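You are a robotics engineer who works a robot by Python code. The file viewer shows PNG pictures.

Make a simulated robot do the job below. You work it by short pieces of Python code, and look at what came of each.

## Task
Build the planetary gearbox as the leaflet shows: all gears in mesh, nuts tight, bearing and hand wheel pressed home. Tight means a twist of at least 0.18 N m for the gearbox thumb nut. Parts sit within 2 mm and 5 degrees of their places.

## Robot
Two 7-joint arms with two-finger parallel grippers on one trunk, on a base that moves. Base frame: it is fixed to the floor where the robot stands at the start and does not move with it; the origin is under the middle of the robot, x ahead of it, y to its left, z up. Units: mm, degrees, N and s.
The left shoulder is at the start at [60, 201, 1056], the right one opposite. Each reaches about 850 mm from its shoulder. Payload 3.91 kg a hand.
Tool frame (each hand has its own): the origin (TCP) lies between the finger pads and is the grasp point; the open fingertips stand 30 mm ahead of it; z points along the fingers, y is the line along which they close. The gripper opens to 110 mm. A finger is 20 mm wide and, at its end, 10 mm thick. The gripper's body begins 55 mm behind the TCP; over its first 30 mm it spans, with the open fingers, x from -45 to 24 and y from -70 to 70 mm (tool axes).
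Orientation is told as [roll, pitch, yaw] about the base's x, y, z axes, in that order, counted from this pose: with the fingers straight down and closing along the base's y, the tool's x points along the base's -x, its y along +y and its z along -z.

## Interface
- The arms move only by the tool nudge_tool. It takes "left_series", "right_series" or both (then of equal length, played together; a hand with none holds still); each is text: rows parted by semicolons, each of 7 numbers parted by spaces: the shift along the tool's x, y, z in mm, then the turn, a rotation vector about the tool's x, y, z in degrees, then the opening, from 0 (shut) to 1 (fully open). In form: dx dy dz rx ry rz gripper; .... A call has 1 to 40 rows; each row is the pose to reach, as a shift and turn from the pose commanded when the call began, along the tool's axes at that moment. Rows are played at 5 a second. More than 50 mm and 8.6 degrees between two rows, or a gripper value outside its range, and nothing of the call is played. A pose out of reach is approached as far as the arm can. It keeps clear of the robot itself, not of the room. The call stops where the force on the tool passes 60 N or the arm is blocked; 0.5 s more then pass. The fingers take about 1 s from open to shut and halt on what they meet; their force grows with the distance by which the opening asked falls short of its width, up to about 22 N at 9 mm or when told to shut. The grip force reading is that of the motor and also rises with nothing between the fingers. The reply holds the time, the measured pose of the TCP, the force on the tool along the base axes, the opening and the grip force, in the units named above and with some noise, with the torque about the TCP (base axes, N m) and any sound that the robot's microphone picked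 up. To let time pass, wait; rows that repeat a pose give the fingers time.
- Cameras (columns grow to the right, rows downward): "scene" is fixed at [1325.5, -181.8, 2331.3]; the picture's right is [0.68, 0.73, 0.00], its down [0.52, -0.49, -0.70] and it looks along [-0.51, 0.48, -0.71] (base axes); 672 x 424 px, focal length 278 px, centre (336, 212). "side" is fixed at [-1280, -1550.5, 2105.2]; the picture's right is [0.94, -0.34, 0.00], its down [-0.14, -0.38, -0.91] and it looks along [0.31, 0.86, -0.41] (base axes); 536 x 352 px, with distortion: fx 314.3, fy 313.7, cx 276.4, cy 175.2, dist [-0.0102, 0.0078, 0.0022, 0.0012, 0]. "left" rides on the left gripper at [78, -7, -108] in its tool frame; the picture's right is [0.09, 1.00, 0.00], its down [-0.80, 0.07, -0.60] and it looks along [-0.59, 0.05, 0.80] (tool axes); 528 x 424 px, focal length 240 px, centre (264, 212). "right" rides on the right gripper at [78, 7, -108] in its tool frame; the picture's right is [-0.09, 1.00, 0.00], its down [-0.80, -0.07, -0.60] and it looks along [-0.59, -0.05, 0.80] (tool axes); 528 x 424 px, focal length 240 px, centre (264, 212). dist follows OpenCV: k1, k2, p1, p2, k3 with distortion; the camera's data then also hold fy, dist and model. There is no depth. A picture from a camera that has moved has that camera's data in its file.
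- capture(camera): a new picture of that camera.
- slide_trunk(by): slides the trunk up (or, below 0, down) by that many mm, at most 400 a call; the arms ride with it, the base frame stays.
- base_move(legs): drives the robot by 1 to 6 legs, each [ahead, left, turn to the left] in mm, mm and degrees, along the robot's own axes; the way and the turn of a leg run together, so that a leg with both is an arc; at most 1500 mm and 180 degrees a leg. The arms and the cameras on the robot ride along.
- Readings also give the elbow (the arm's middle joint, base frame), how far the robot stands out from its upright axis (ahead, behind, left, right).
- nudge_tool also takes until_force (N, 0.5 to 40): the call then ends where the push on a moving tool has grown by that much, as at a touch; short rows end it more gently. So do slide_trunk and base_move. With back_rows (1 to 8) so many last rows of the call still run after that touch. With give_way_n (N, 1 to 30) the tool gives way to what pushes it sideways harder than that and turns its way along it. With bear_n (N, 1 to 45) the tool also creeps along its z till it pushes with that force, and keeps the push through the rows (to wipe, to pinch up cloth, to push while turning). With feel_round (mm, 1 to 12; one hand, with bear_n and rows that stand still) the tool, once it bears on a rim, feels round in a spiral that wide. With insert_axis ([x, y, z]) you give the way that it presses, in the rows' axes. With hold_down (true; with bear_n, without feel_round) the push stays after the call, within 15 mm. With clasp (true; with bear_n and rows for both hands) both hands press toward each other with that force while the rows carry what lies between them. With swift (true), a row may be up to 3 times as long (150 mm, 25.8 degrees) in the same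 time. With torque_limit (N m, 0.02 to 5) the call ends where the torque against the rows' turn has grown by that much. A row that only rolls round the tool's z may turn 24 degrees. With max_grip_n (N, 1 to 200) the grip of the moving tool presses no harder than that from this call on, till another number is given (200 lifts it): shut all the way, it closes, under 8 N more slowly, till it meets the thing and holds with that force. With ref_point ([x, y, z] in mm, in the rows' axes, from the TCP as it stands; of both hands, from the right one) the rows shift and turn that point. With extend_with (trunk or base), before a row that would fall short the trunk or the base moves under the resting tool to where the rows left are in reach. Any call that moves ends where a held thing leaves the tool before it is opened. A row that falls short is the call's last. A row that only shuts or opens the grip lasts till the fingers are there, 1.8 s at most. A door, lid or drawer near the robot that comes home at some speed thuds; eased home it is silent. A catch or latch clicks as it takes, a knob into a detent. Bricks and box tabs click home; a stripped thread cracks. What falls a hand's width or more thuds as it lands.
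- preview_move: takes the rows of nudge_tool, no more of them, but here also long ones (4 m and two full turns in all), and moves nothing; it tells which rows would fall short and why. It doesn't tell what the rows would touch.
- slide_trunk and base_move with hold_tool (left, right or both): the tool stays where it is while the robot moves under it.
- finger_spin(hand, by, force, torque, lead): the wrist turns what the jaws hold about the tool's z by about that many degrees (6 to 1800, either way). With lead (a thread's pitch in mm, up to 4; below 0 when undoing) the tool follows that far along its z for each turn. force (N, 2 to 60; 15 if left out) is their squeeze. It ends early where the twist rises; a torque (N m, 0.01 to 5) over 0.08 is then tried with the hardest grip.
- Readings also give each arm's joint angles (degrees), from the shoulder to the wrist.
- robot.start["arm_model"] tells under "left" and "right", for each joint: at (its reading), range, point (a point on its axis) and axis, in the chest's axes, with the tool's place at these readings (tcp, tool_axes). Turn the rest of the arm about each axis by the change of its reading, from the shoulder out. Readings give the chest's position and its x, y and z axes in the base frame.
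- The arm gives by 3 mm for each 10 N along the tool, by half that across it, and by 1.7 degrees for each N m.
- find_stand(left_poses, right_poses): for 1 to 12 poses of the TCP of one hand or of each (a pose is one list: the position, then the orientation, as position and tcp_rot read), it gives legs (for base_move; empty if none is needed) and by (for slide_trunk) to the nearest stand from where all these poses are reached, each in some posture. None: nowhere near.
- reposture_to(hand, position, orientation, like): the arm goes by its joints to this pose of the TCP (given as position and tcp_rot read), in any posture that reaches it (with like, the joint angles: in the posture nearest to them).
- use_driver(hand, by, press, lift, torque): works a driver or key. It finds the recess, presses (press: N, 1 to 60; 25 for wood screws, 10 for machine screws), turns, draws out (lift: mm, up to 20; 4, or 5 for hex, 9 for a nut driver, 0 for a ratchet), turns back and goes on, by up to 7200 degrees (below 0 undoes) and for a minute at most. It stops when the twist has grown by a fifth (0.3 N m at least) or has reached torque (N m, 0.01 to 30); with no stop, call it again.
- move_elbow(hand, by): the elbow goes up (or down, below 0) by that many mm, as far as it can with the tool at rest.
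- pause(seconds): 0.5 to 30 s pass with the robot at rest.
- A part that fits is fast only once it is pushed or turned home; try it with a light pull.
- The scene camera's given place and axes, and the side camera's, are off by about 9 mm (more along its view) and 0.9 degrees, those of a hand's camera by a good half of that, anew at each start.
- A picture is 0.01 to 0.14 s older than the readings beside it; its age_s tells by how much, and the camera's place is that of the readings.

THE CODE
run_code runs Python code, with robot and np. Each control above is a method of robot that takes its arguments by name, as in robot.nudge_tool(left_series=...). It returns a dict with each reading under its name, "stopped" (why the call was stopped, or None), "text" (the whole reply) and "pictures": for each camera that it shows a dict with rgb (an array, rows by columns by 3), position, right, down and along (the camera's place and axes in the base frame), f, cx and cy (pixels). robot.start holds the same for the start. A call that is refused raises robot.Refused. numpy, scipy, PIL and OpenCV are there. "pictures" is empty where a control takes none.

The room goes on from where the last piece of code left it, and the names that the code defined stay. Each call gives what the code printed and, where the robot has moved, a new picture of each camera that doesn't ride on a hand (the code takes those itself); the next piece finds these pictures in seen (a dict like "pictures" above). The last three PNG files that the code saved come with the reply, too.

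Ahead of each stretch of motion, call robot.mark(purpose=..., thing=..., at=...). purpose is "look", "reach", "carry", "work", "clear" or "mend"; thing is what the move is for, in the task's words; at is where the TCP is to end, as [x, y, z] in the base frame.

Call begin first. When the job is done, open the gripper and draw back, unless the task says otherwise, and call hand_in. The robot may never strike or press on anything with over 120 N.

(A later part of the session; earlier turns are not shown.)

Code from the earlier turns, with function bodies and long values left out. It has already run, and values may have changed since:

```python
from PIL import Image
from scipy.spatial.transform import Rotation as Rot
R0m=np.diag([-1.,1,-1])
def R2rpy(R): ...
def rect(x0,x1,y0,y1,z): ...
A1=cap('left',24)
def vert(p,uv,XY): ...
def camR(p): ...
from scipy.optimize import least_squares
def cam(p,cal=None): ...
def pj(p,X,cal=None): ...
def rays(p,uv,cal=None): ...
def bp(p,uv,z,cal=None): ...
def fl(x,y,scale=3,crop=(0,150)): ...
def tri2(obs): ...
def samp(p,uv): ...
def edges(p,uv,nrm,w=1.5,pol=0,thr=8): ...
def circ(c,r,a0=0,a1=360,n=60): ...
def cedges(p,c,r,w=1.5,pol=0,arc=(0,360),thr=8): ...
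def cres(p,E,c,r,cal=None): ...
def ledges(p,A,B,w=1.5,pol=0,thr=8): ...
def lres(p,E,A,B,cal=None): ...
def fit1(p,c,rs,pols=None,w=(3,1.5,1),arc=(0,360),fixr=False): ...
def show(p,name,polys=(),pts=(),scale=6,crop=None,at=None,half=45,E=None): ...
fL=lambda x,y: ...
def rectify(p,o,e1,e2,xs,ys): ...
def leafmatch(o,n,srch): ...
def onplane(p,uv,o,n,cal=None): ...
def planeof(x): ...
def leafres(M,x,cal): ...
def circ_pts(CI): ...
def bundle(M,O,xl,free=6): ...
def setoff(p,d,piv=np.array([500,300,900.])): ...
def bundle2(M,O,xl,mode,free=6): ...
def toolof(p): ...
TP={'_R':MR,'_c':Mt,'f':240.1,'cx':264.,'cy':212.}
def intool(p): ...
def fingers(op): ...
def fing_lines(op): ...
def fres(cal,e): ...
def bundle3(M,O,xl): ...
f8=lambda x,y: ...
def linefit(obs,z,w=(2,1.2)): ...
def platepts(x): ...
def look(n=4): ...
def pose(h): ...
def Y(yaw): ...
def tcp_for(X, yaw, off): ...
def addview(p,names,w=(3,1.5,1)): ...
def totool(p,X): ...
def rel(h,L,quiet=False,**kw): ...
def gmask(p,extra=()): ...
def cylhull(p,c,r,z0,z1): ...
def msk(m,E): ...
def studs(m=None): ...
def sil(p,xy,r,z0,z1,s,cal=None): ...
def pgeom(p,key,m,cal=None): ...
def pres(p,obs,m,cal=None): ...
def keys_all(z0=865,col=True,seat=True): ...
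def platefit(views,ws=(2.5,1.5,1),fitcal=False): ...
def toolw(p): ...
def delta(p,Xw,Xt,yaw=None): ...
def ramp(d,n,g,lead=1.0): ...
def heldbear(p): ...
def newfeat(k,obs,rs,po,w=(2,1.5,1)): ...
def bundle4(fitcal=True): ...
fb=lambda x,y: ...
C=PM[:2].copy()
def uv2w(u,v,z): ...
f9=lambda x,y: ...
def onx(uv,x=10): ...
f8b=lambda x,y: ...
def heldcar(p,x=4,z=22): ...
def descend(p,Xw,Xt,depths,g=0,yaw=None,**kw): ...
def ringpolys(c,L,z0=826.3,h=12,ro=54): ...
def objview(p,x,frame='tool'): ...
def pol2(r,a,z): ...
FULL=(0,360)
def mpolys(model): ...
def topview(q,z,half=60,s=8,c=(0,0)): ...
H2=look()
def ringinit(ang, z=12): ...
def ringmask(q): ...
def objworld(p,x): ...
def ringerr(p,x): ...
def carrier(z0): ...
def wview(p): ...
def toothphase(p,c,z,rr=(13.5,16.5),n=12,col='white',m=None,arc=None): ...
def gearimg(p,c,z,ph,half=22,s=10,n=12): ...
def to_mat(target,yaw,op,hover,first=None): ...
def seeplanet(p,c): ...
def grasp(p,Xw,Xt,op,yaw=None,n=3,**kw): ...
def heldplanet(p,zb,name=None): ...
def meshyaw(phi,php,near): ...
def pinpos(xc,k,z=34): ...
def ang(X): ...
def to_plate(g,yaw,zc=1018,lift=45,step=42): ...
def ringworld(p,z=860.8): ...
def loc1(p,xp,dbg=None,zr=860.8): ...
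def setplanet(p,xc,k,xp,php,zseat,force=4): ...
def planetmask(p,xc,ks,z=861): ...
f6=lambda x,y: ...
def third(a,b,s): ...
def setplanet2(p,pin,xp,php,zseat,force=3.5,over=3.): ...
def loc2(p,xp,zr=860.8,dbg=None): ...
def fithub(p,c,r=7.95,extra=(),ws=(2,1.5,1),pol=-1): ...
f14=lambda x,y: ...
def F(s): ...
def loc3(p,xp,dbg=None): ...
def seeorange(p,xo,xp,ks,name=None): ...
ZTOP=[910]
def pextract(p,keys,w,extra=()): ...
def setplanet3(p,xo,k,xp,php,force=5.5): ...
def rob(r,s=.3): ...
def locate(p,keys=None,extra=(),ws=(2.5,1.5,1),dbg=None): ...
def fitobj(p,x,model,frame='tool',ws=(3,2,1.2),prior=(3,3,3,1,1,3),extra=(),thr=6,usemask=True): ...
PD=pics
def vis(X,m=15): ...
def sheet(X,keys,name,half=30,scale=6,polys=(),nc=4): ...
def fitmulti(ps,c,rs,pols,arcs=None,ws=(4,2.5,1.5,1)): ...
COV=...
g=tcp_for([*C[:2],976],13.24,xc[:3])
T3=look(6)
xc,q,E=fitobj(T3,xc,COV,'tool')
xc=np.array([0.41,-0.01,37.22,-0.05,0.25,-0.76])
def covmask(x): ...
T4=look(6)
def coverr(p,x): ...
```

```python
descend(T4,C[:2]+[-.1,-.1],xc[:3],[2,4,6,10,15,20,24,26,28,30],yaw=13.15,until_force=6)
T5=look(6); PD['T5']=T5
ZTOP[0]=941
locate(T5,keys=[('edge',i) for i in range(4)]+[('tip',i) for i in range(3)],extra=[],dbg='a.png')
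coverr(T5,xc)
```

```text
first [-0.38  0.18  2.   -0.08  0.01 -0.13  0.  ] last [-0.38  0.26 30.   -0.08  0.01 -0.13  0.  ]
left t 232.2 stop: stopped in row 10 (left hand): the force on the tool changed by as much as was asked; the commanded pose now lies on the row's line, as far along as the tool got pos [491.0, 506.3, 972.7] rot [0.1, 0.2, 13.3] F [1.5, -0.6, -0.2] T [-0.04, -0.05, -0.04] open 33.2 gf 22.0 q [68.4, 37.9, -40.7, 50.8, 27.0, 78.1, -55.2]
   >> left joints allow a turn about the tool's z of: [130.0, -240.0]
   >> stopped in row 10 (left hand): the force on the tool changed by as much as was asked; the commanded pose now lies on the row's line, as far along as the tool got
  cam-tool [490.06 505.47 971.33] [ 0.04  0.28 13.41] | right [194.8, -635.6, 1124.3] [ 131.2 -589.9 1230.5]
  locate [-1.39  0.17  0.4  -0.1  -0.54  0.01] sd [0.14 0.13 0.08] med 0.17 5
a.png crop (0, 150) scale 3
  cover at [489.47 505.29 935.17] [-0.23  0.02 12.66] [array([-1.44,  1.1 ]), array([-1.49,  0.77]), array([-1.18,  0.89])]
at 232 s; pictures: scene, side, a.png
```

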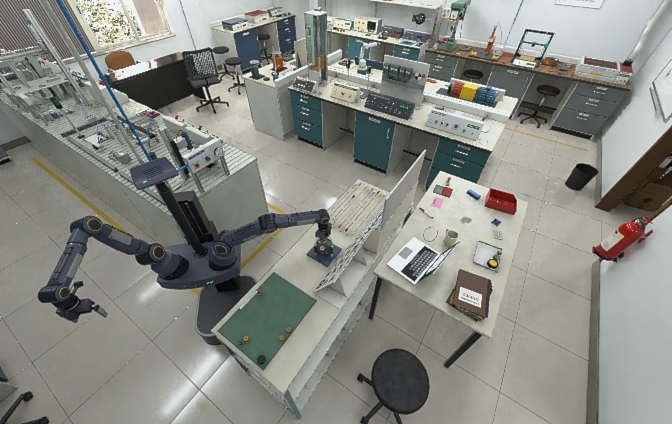

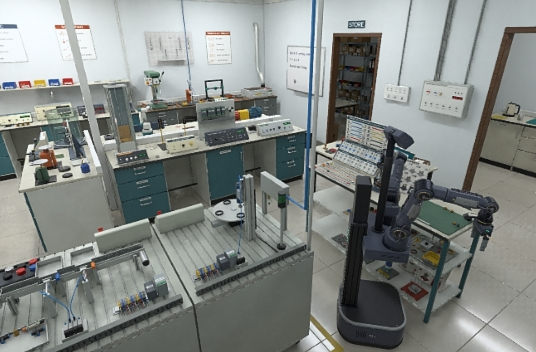

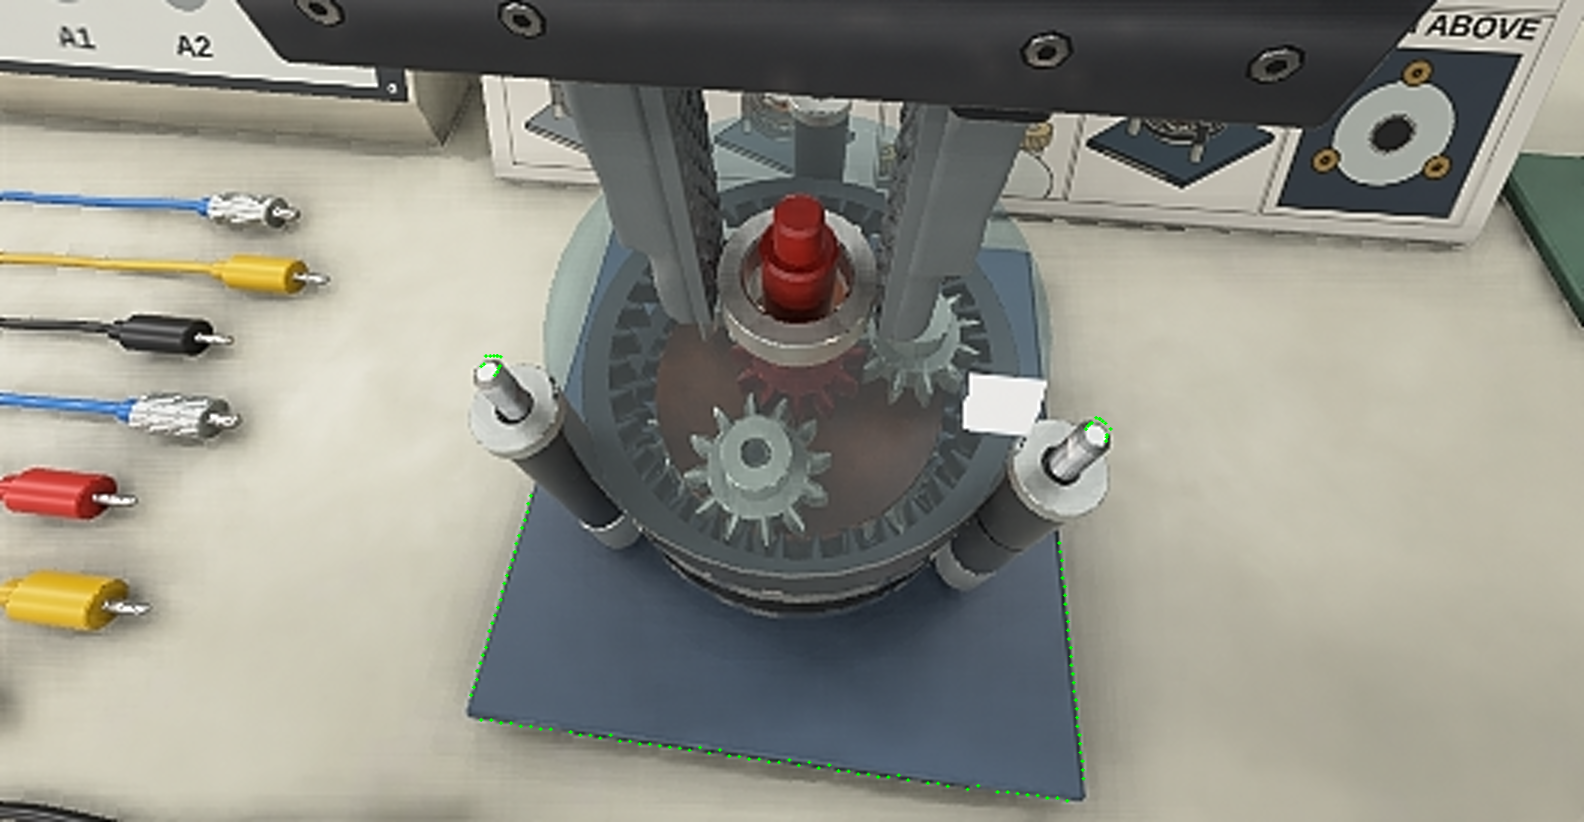

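```python
robot.mark(purpose='clear',thing='clear cover',at=[491,506,1015])
rel('left',[(0,0,0,0,.38),(0,0,-8,0,.39),(0,0,-28,0,.39),(0,0,-45,0,.39)])
T6=look(6); PD['T6']=T6
locate(T6,keys=keys_all(943,col=False,seat=False)+[('edge',2)],extra=[],dbg='a.png')
xw,q,E=fitobj(T6,[*C[:2],934.8,0,0,12.5],COV,'world',ws=(2,1.5,1))
show(q,'b.png',mpolys(COV),scale=3,E=E)
```

```text
left t 233.7 stop: None pos [490.9, 506.4, 1016.2] rot [0.3, -0.1, 13.5] F [0.1, 1.2, 0.1] T [0.02, -0.04, 0.01] open 42.4 gf 0.1 q [68.7, 35.3, -41.0, 46.9, 25.8, 83.7, -54.0]
   >> left joints allow a turn about the tool's z of: [120.0, -230.0]
  cam-tool [ 490.24  506.81 1015.61] [ 0.42 -0.04 13.48] | right [194.6, -635.6, 1124.3] [ 131.  -589.9 1230.6]
  locate [ 0.07 -1.59  1.77 -0.03 -0.13 -0.04] sd [0.11 0.12 0.09] med 0.11 11
a.png crop (0, 150) scale 3
  obj [490.62 504.97 935.35  -0.14  -0.12  12.43] sd [0.04 0.03 0.09 0.16 0.07 0.04] res [(43, 0.07), (35, 0.0), (74, 0.67), (45, 0.05), (15, 0.22), (71, -0.16), (20, 0.34), (74, -0.08), (27, 0.11)]
b.png crop (0, 150) scale 3
at 234 s; pictures: scene, side, a.png, b.png
```

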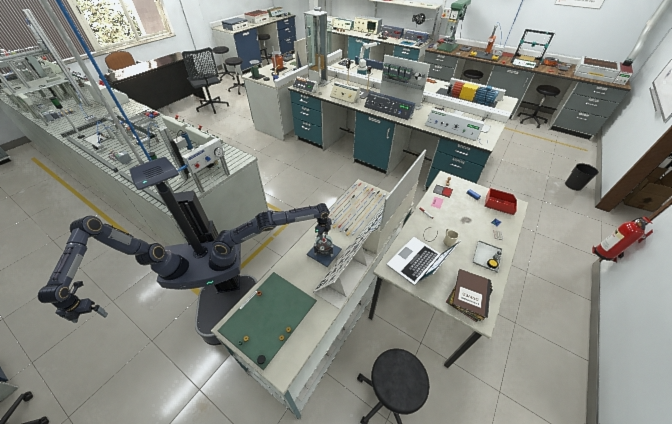

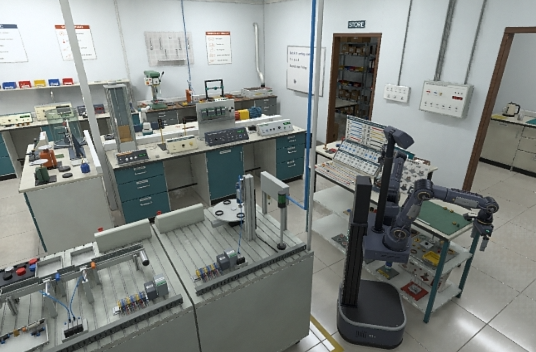

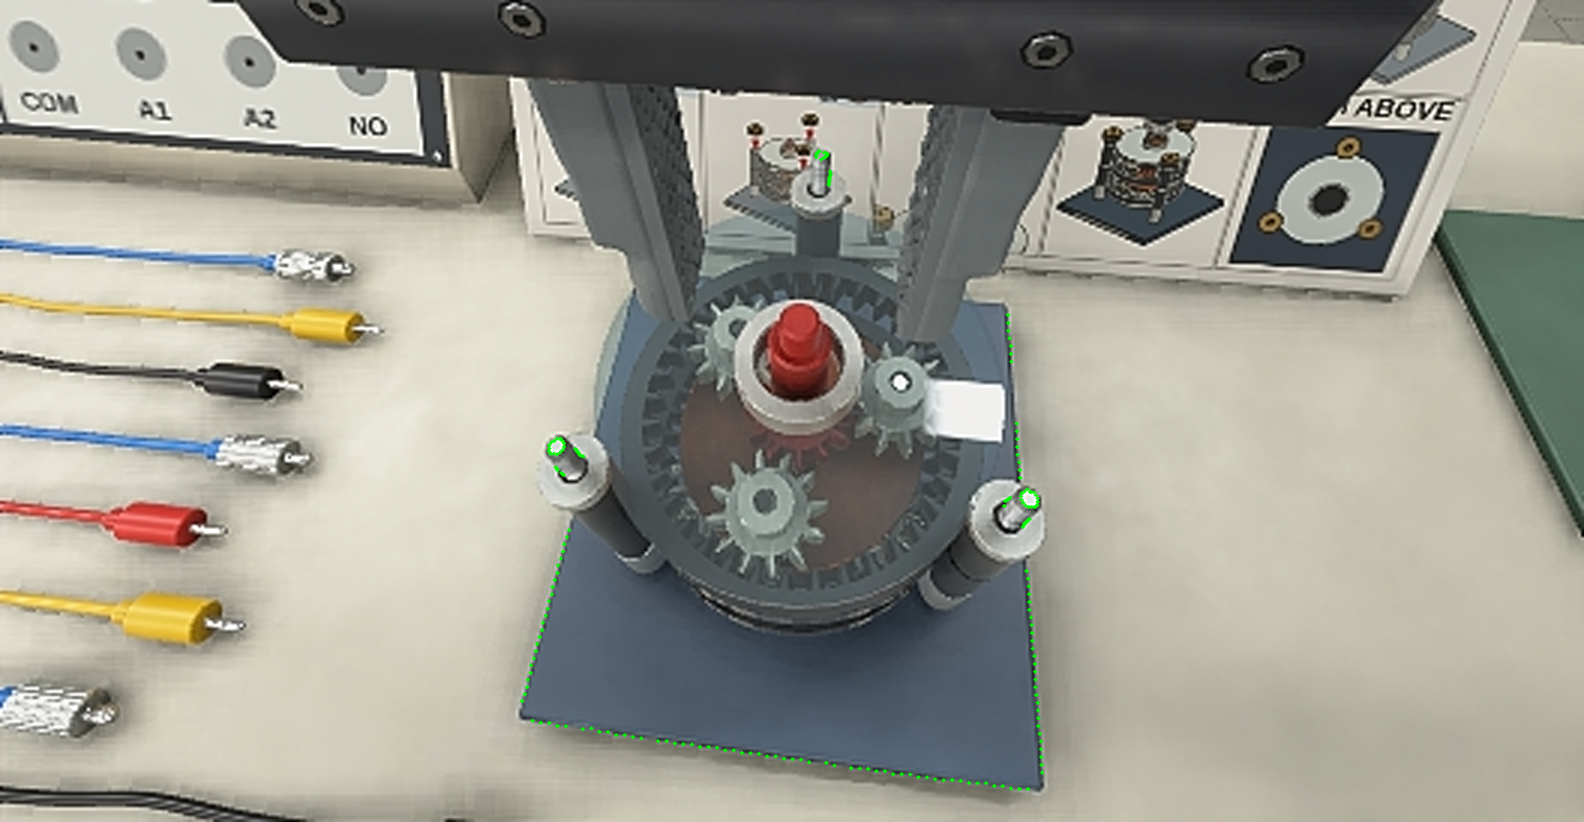

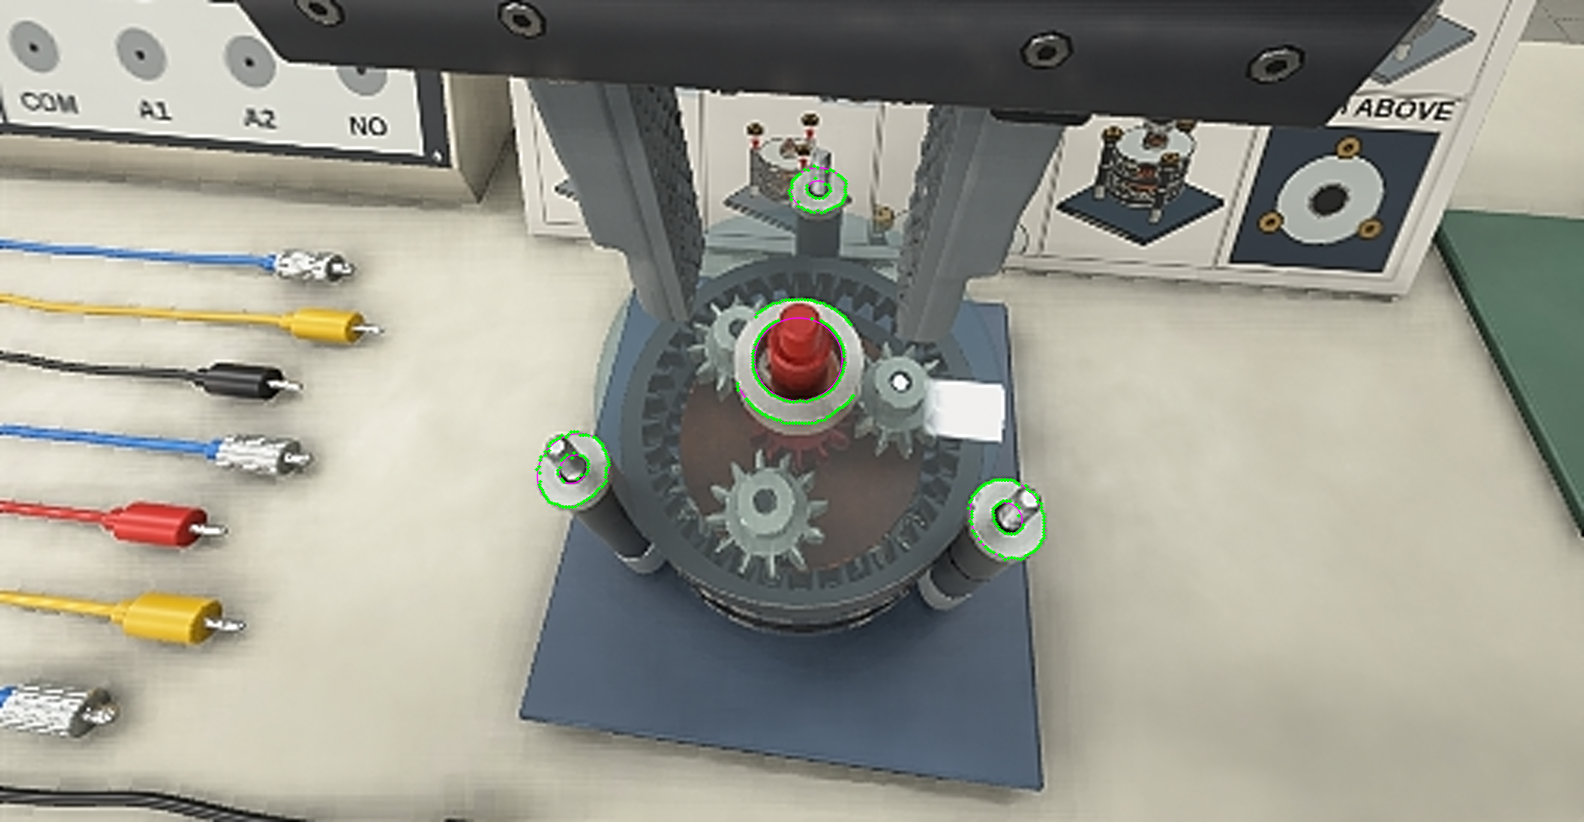

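```python
robot.mark(purpose='reach',thing='bush',at=[460.5,23.8,870])
to_mat([460.5,23.8,870],13,.39,30,first=1016)
U1=look(6); PD['U1']=U1
cb1,rb1,e=fit1(U1,[460.5,23.8,846.3],[13.85,8.3],[0,0],w=(5,3,1.5,1)); print(cb1,rb1,e)
show(U1,'a.png',scale=3)
show(U1,'b.png',[circ(cb1,rb1[0]),circ(cb1,rb1[1]),circ(cb1-[0,0,8],14,100,260),circ(cb1-[0,0,20],8.3,-90,90),circ(cb1-[0,0,20],11,100,260)],at=cb1-[0,0,5],half=35,scale=14)
```

```text
left t 237.9 stop: None pos [460.2, 23.4, 900.4] rot [-0.1, 0.0, 13.1] F [0.5, 0.2, 0.1] T [0.03, 0.02, -0.01] open 42.4 gf 0.0 q [3.2, 12.4, -24.8, 127.4, -22.7, 33.9, 34.6]
   >> left joints allow a turn about the tool's z of: [220.0, -220.0]
  cam-tool [459.07  22.45 903.34] [-0.02 -0.03 12.92] | right [193.0, -635.7, 1122.9] [ 130.8 -590.8 1230.2]
[460.    23.75 846.3 ] [13.72  8.39] 0.10446978168709238
a.png crop (0, 150) scale 3
b.png crop (229, 229) scale 14
at 238 s; pictures: scene, side, a.png, b.png
```

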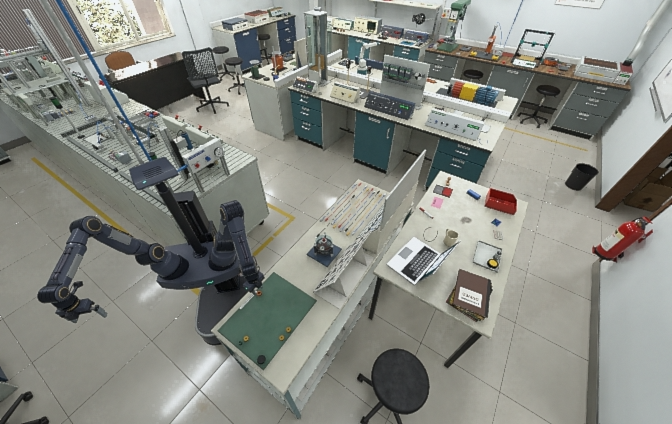

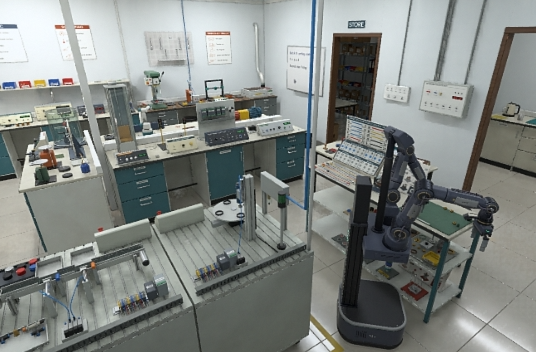

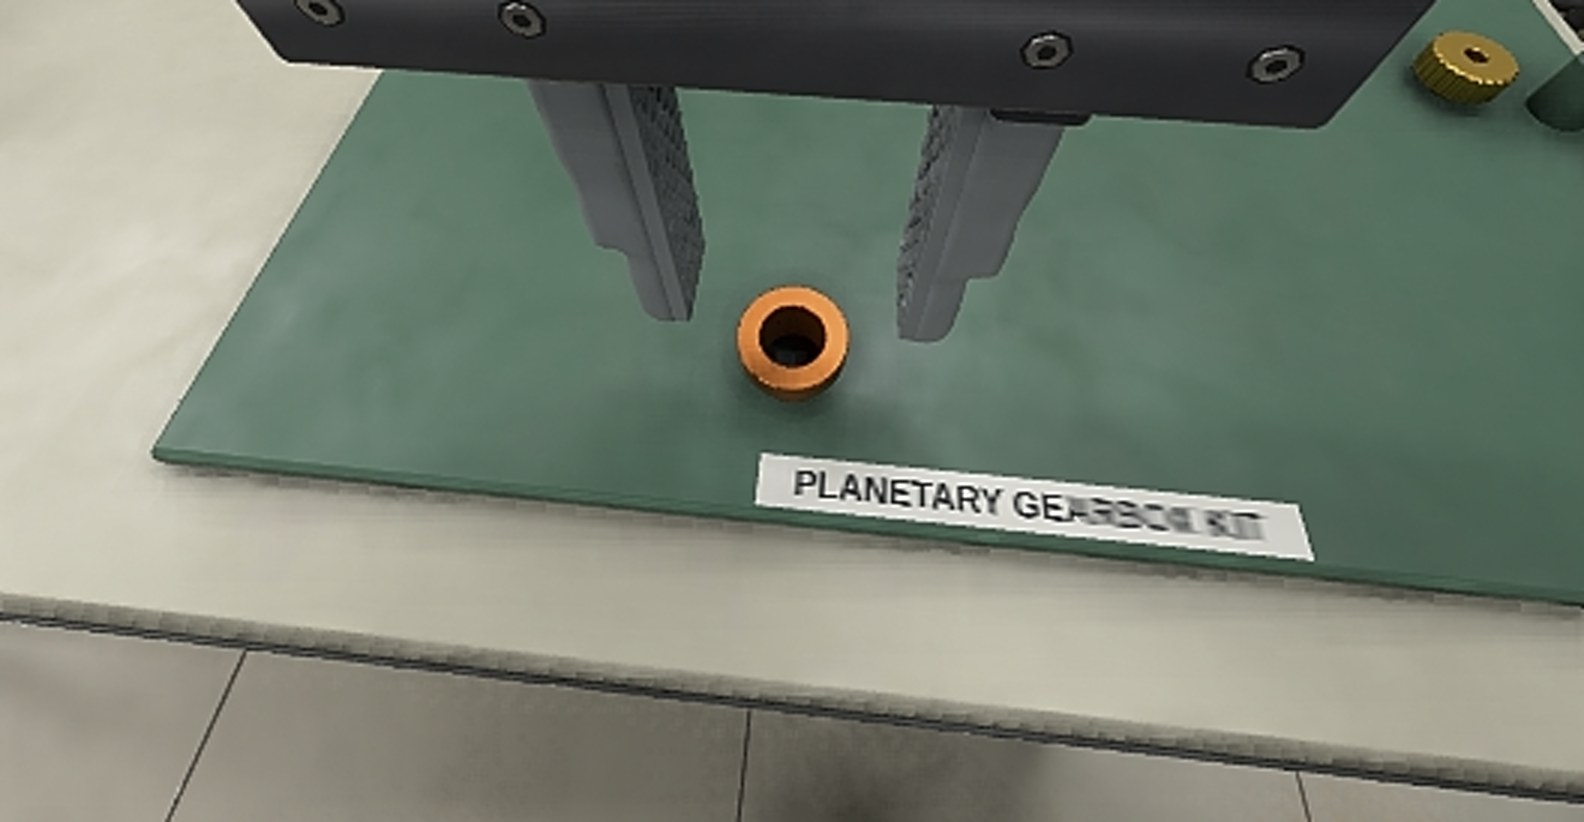

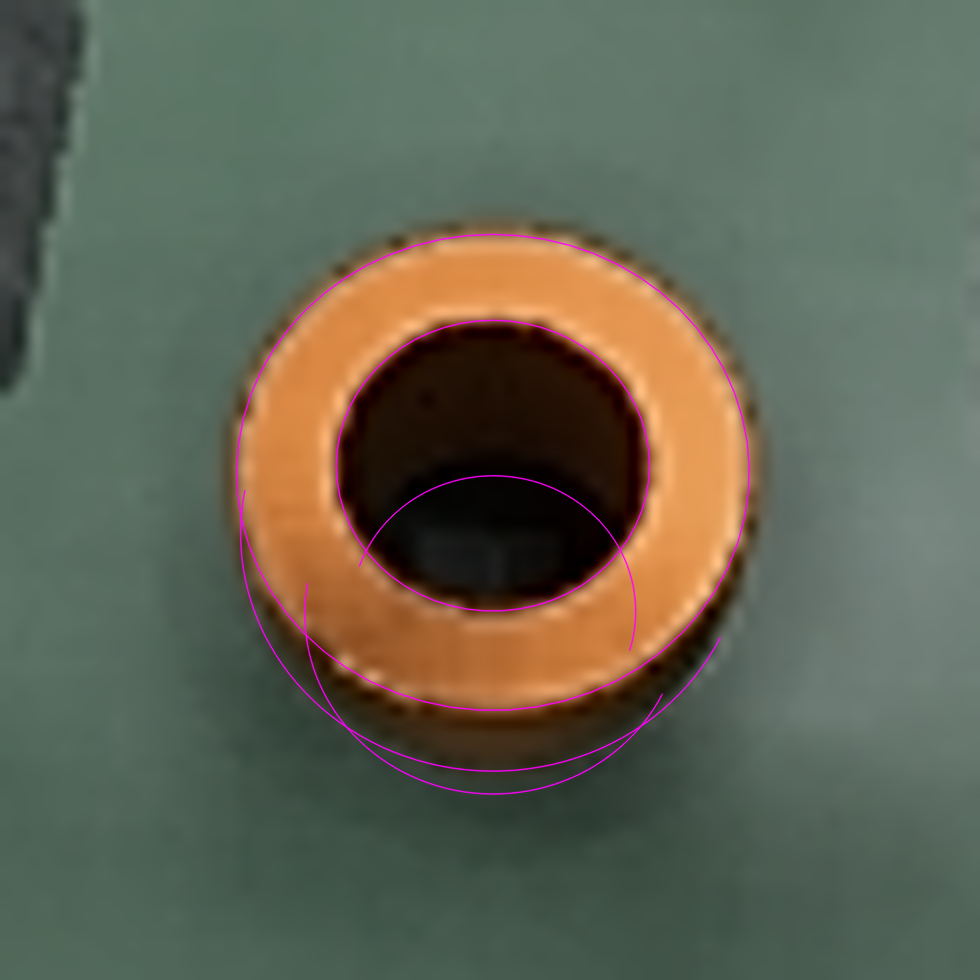

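```python
def bright(p,g=.5):
    q=dict(p); q['rgb']=(255*(np.clip(p['rgbf'].astype(float),0,255)/255)**g).astype(np.uint8) if p['rgbf'].max()>2 else (255*p['rgbf']**g).astype(np.uint8); return q
print(U1['rgbf'].shape,U1['rgbf'].max())
ims=[show(bright(p),None,at=cb1-[0,0,8],half=32,scale=10) for p in (U1,H2)]
Image.fromarray(np.hstack([i[:630,:630] for i in ims])).save('a.png')
# leaflet pictures
for k in ['L0','A1','A2','A3','B1','D1','D2']:
    p=PD[k]; print(k,p['position'])
show(A1,'b.png',scale=3,crop=(0,0,528,424))
```

```text
(424, 528, 3) 253.83333
L0 [ 363.4  341.3 1243.1]
A1 [ 427.8  413.9 1088.5]
A2 [ 390.9  426.2 1087.6]
A3 [ 397.8  455.9 1129.5]
B1 [ 594.2   72.8 1129. ]
D1 [ 549.6 -222.9 1110.3]
D2 [ 553.1 -223.1 1022.2]
b.png crop (0, 0) scale 3
at 238 s; pictures: a.png, b.png
```

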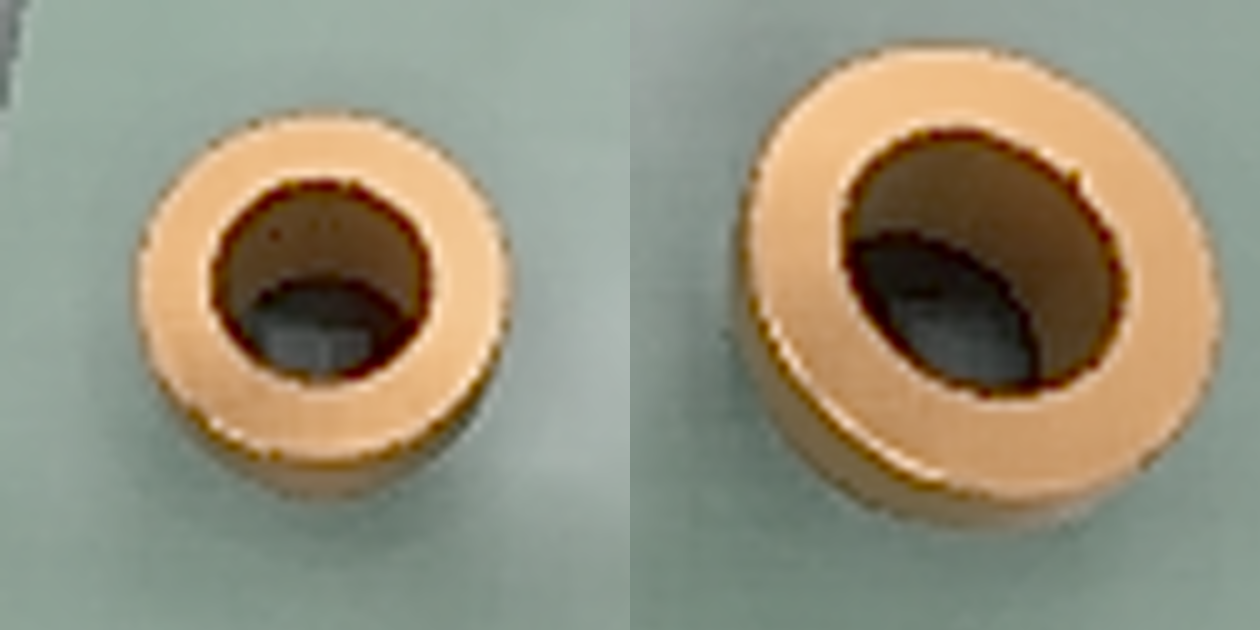

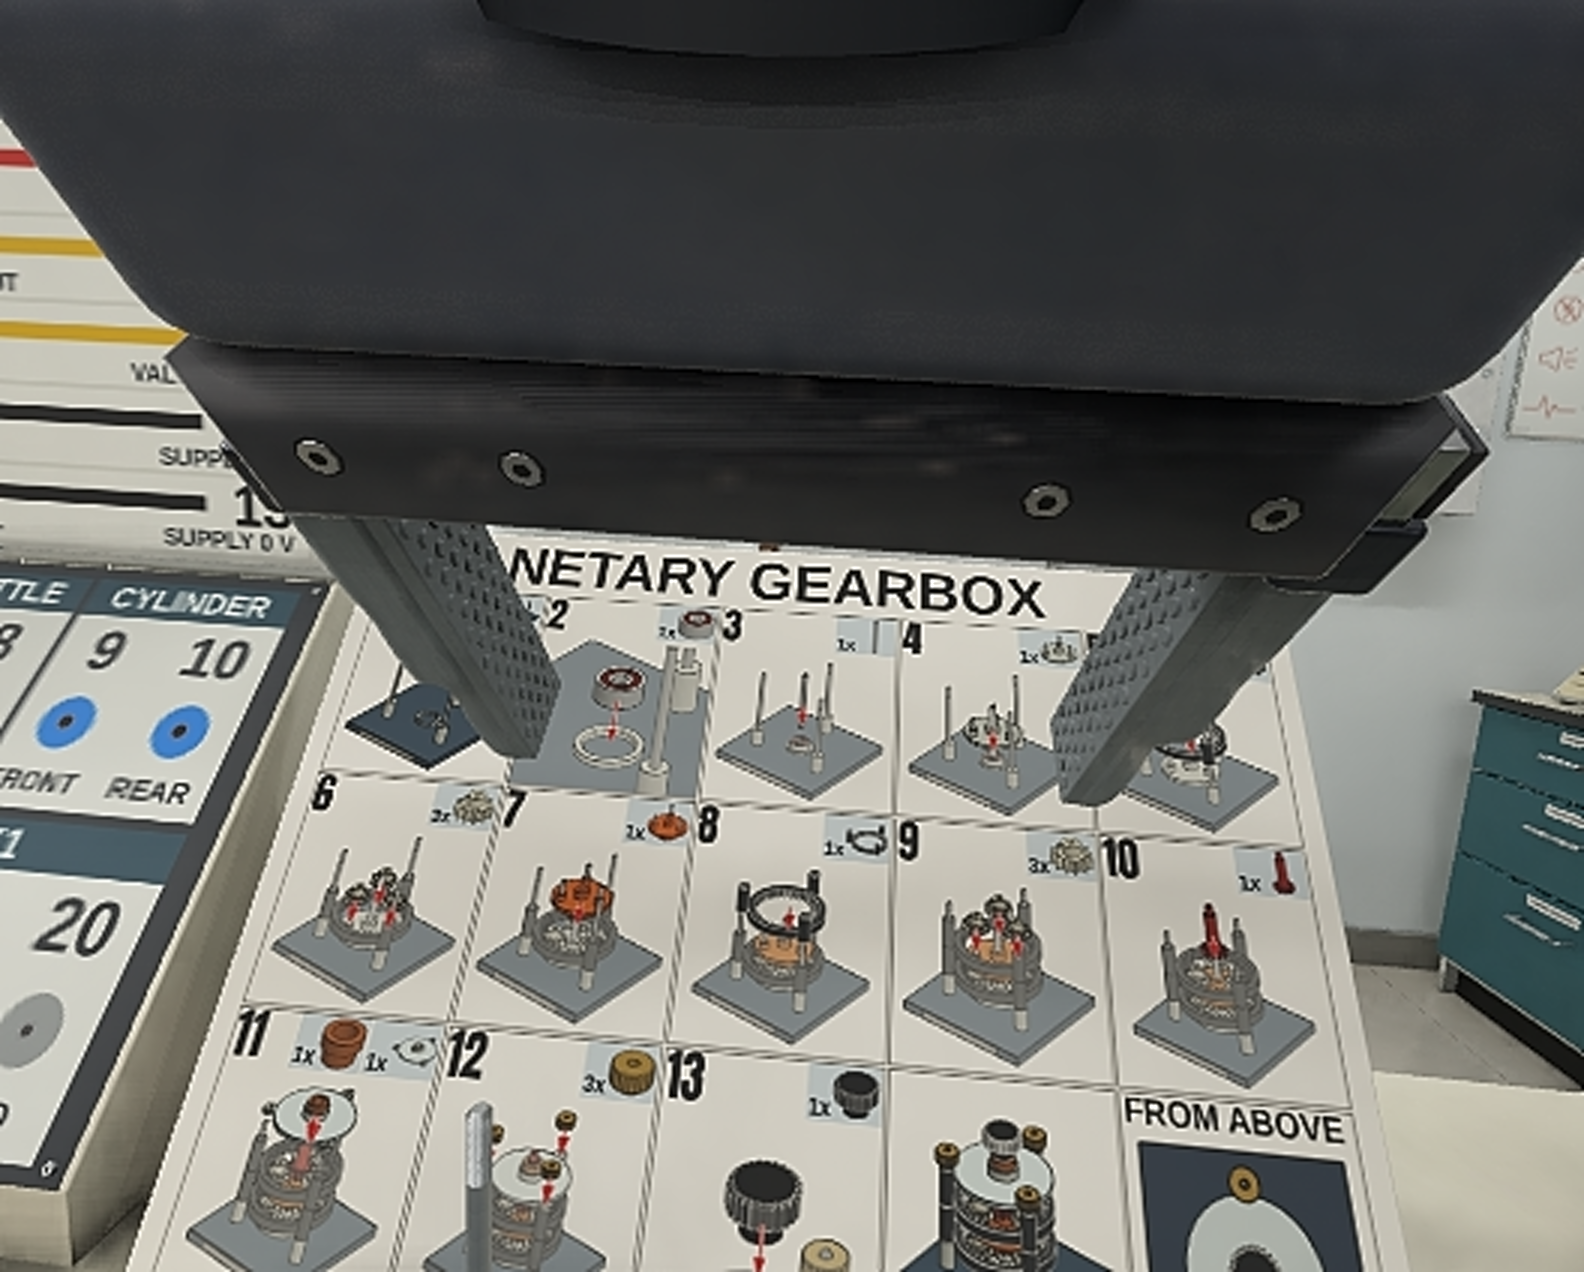

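```python
for nm in ['U1','H2','H1','K1']:
    p=PD[nm]; R_,c_,f_=cam(p)
    cc,rr,e=fit1(p,[460.2,23.8,844.8],[13.85,8.35],[0,0],w=(5,3,1.5,1))
    az=np.degrees(np.arctan2(*(cc[:2]-c_[:2])[::-1]))
    out=[]
    for r,h0,arc in ((8.3,18,(az-40,az+40)),(14.0,7,(az+130,az+230))):
        h=h0
        try:
            for w in (1.5,1):
                E=cedges(p,cc-[0,0,h],r,w,0,arc,2)
                h=least_squares(lambda x:cres(p,E,cc-[0,0,x[0]],r),[h],loss='soft_l1',f_scale=.3).x[0]
            out.append((round(h,2),len(E)))
        except Exception as ex: out.append(None)
    print(nm,cc,rr,out)
show(bright(U1),'a.png',[circ(cb1-[0,0,7],14,100,260),circ(cb1-[0,0,18],8.3,-90,90),circ(cb1-[0,0,18],11,100,260)],at=cb1-[0,0,5],half=35,scale=14)
show(A1,'b.png',scale=8,crop=(60,325,250,424))
```

```text
U1 [460.66  23.97 844.8 ] [13.84  8.46] [(np.float64(16.94), 16), (np.float64(7.91), 32)]
H2 [461.48  23.31 844.8 ] [13.97  8.51] [(np.float64(16.67), 18), (np.float64(8.48), 40)]
H1 [459.57  23.07 844.8 ] [13.83  8.42] [(np.float64(16.68), 16), (np.float64(7.36), 30)]
K1 [460.62  23.83 844.8 ] [13.97  8.36] [(np.float64(16.51), 18), (np.float64(1.42), 44)]
a.png crop (229, 229) scale 14
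b.png crop (60, 325) scale 8
at 238 s; pictures: a.png, b.png
```

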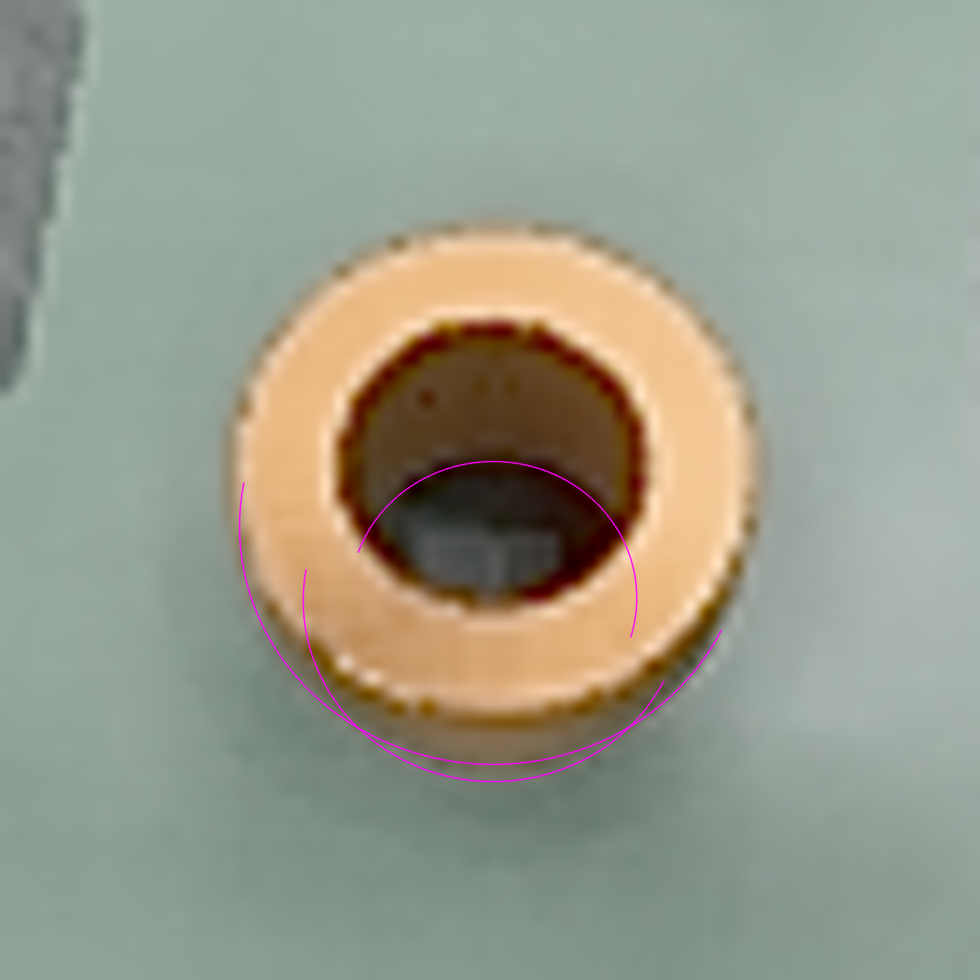

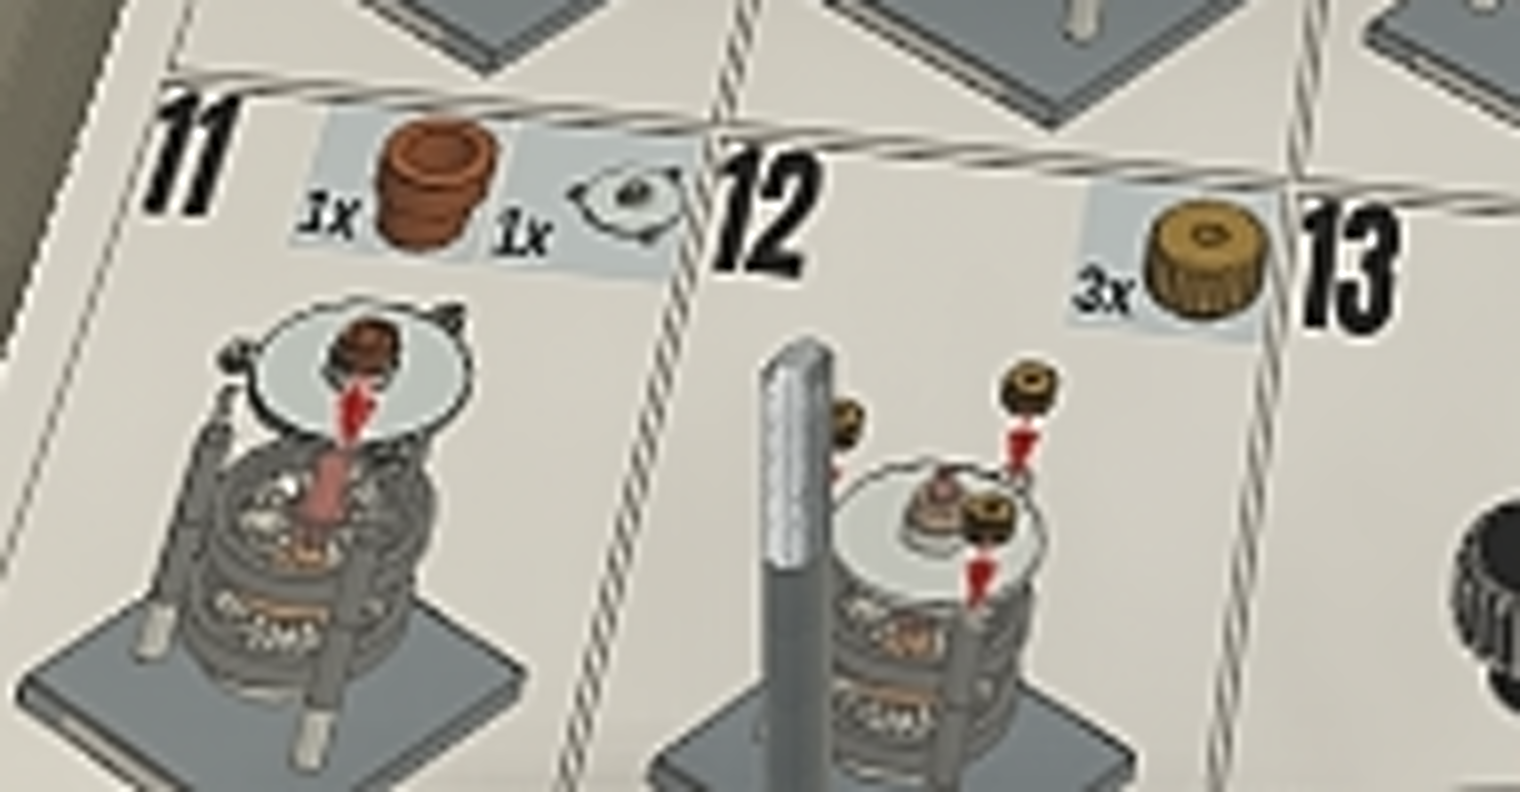

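```python
grasp(U1,[460.7,24.0,844.7],[0,0,23.2],.39,yaw=13)
U2=look(6); PD['U2']=U2
BUSH=[([0,0,18],13.9,0,(130,230)),([0,0,18],13.9,0,(-50,50)),([0,0,18],8.42,0,FULL),([0,0,1.3],8.3,0,(-40,40)),([0,0,10],14,0,(130,230))]
xb,q,E=fitobj(U2,[0,0,41.2,0,0,0],BUSH,'tool',prior=(3,3,3,.3,.3,.01),thr=3)
print(objworld(U2,xb)[0])
show(q,'a.png',mpolys(BUSH),at=[0,0,14],half=45,scale=11,E=E)
```

```text
d [-1.92  1.16 35.44 -0.02  0.03 -0.08]
left t 240.0 stop: None pos [463.8, 25.2, 866.3] rot [0.0, 0.1, 13.1] F [-0.1, 0.4, -0.2] T [0.01, 0.02, 0.01] open 26.8 gf 21.9 q [4.8, 20.0, -27.0, 127.5, -19.5, 25.8, 30.9]
   >> left joints allow a turn about the tool's z of: [230.0, -220.0]
  cam-tool [463.5   25.21 866.83] [ 0.07  0.2  12.91] | right [193.0, -635.7, 1122.9] [ 130.9 -590.8 1230.2]
  obj [ 2.28 -0.09 39.22 -0.03 -0.24 -0.  ] sd [0.14 0.05 0.23 0.17 0.12 0.01] res [(36, 0.18), (35, 0.01), (80, -0.11), (16, -0.01), (38, -0.43)]
[461.16  24.63 827.62]
a.png crop (220, 200) scale 11
at 240 s; pictures: scene, side, a.png
```

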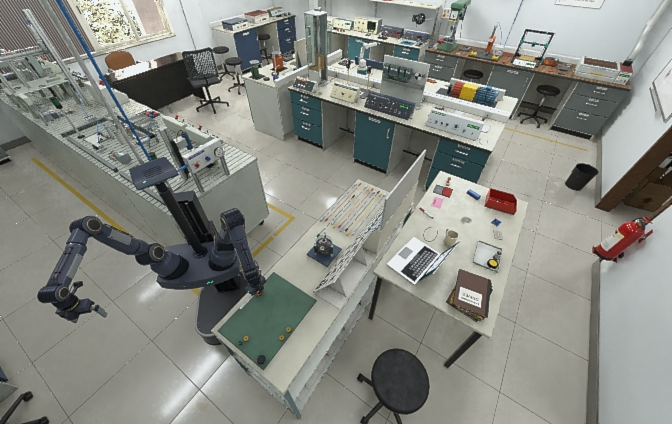

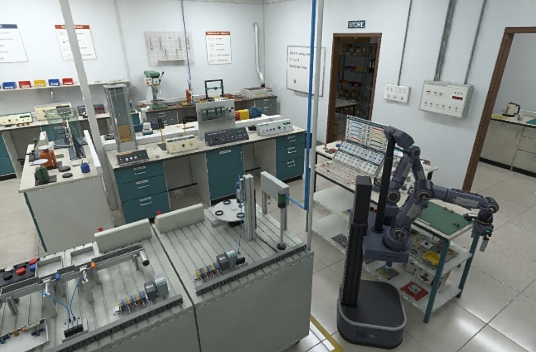

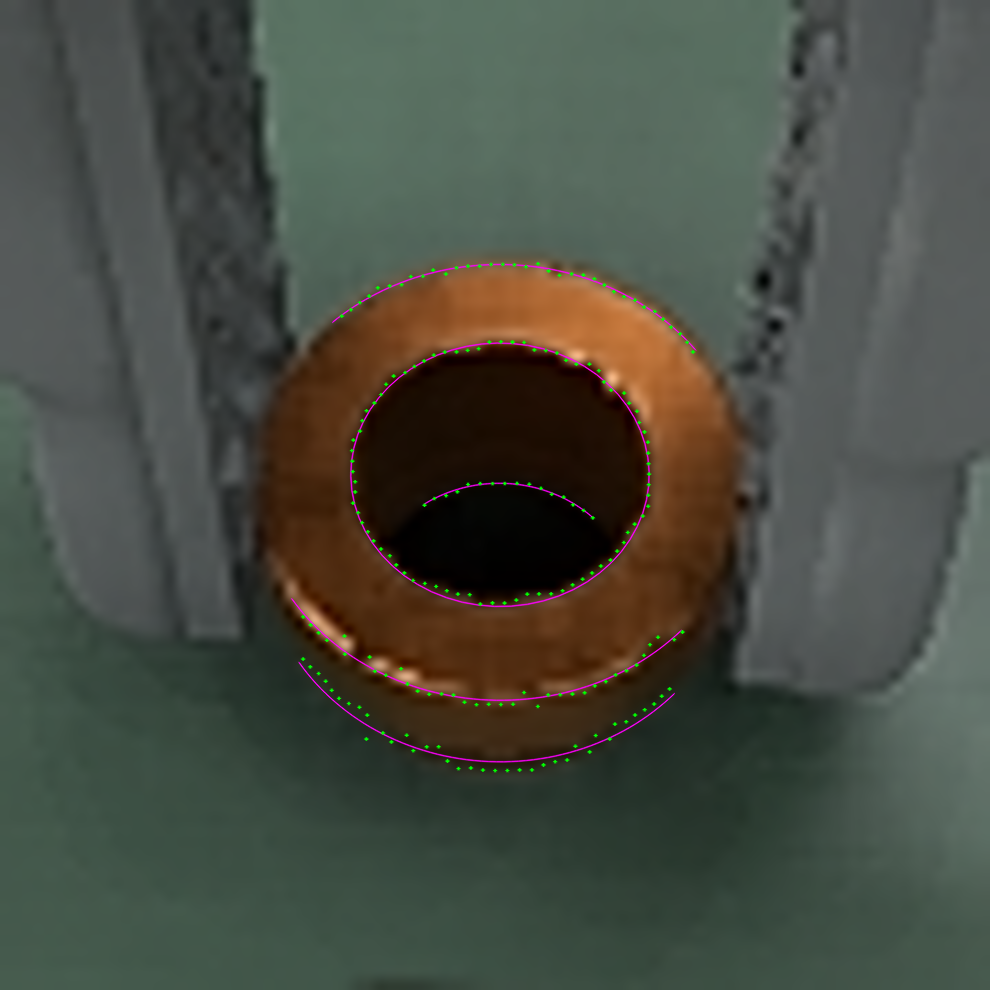

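```python
xb=np.array([1.95,-0.09,39.8,0,0,0])
robot.mark(purpose='carry',thing='bush',at=[492.7,504.9,980])
g=tcp_for([*C[:2],976],13.0,xb[:3]); print(g)
to_plate(g,13.0,zc=1030,lift=45)
U3=look(6); PD['U3']=U3
locate(U3,keys=keys_all(943,col=False,seat=False)+[('edge',2)],extra=[cylhull(TP,xb[:2],14.5,21,40)],dbg='a.png')
print(objworld(U3,xb)[0],R2rpy(toolw(U3)[1]))
show(U3,'b.png',[circ([*C[:2],970.5],5),circ(objworld(U3,xb)[0]+[0,0,18],8.4)],at=[*C[:2],975],half=45,scale=11)
```

```text
[ 492.72  504.9  1015.8 ]
left t 244.2 stop: None pos [490.8, 504.3, 1015.0] rot [0.0, 0.1, 13.1] F [0.8, -0.7, -0.1] T [0.01, -0.01, -0.01] open 26.8 gf 21.8 q [67.3, 36.0, -44.5, 47.0, 28.3, 84.4, -55.5]
   >> left joints allow a turn about the tool's z of: [120.0, -240.0]
  cam-tool [ 489.45  504.33 1015.22] [-0.04  0.13 12.98] | right [195.4, -635.0, 1123.5] [ 132.7 -590.  1231. ]
  locate [ 0.69 -0.65  0.94  0.02 -0.08 -0.07] sd [0.1  0.12 0.09] med 0.1 12
a.png crop (0, 150) scale 3
[488.43 503.09 976.48] [-0.04  0.04 12.92]
b.png crop (219, 208) scale 11
at 244 s; pictures: scene, side, a.png, b.png
```

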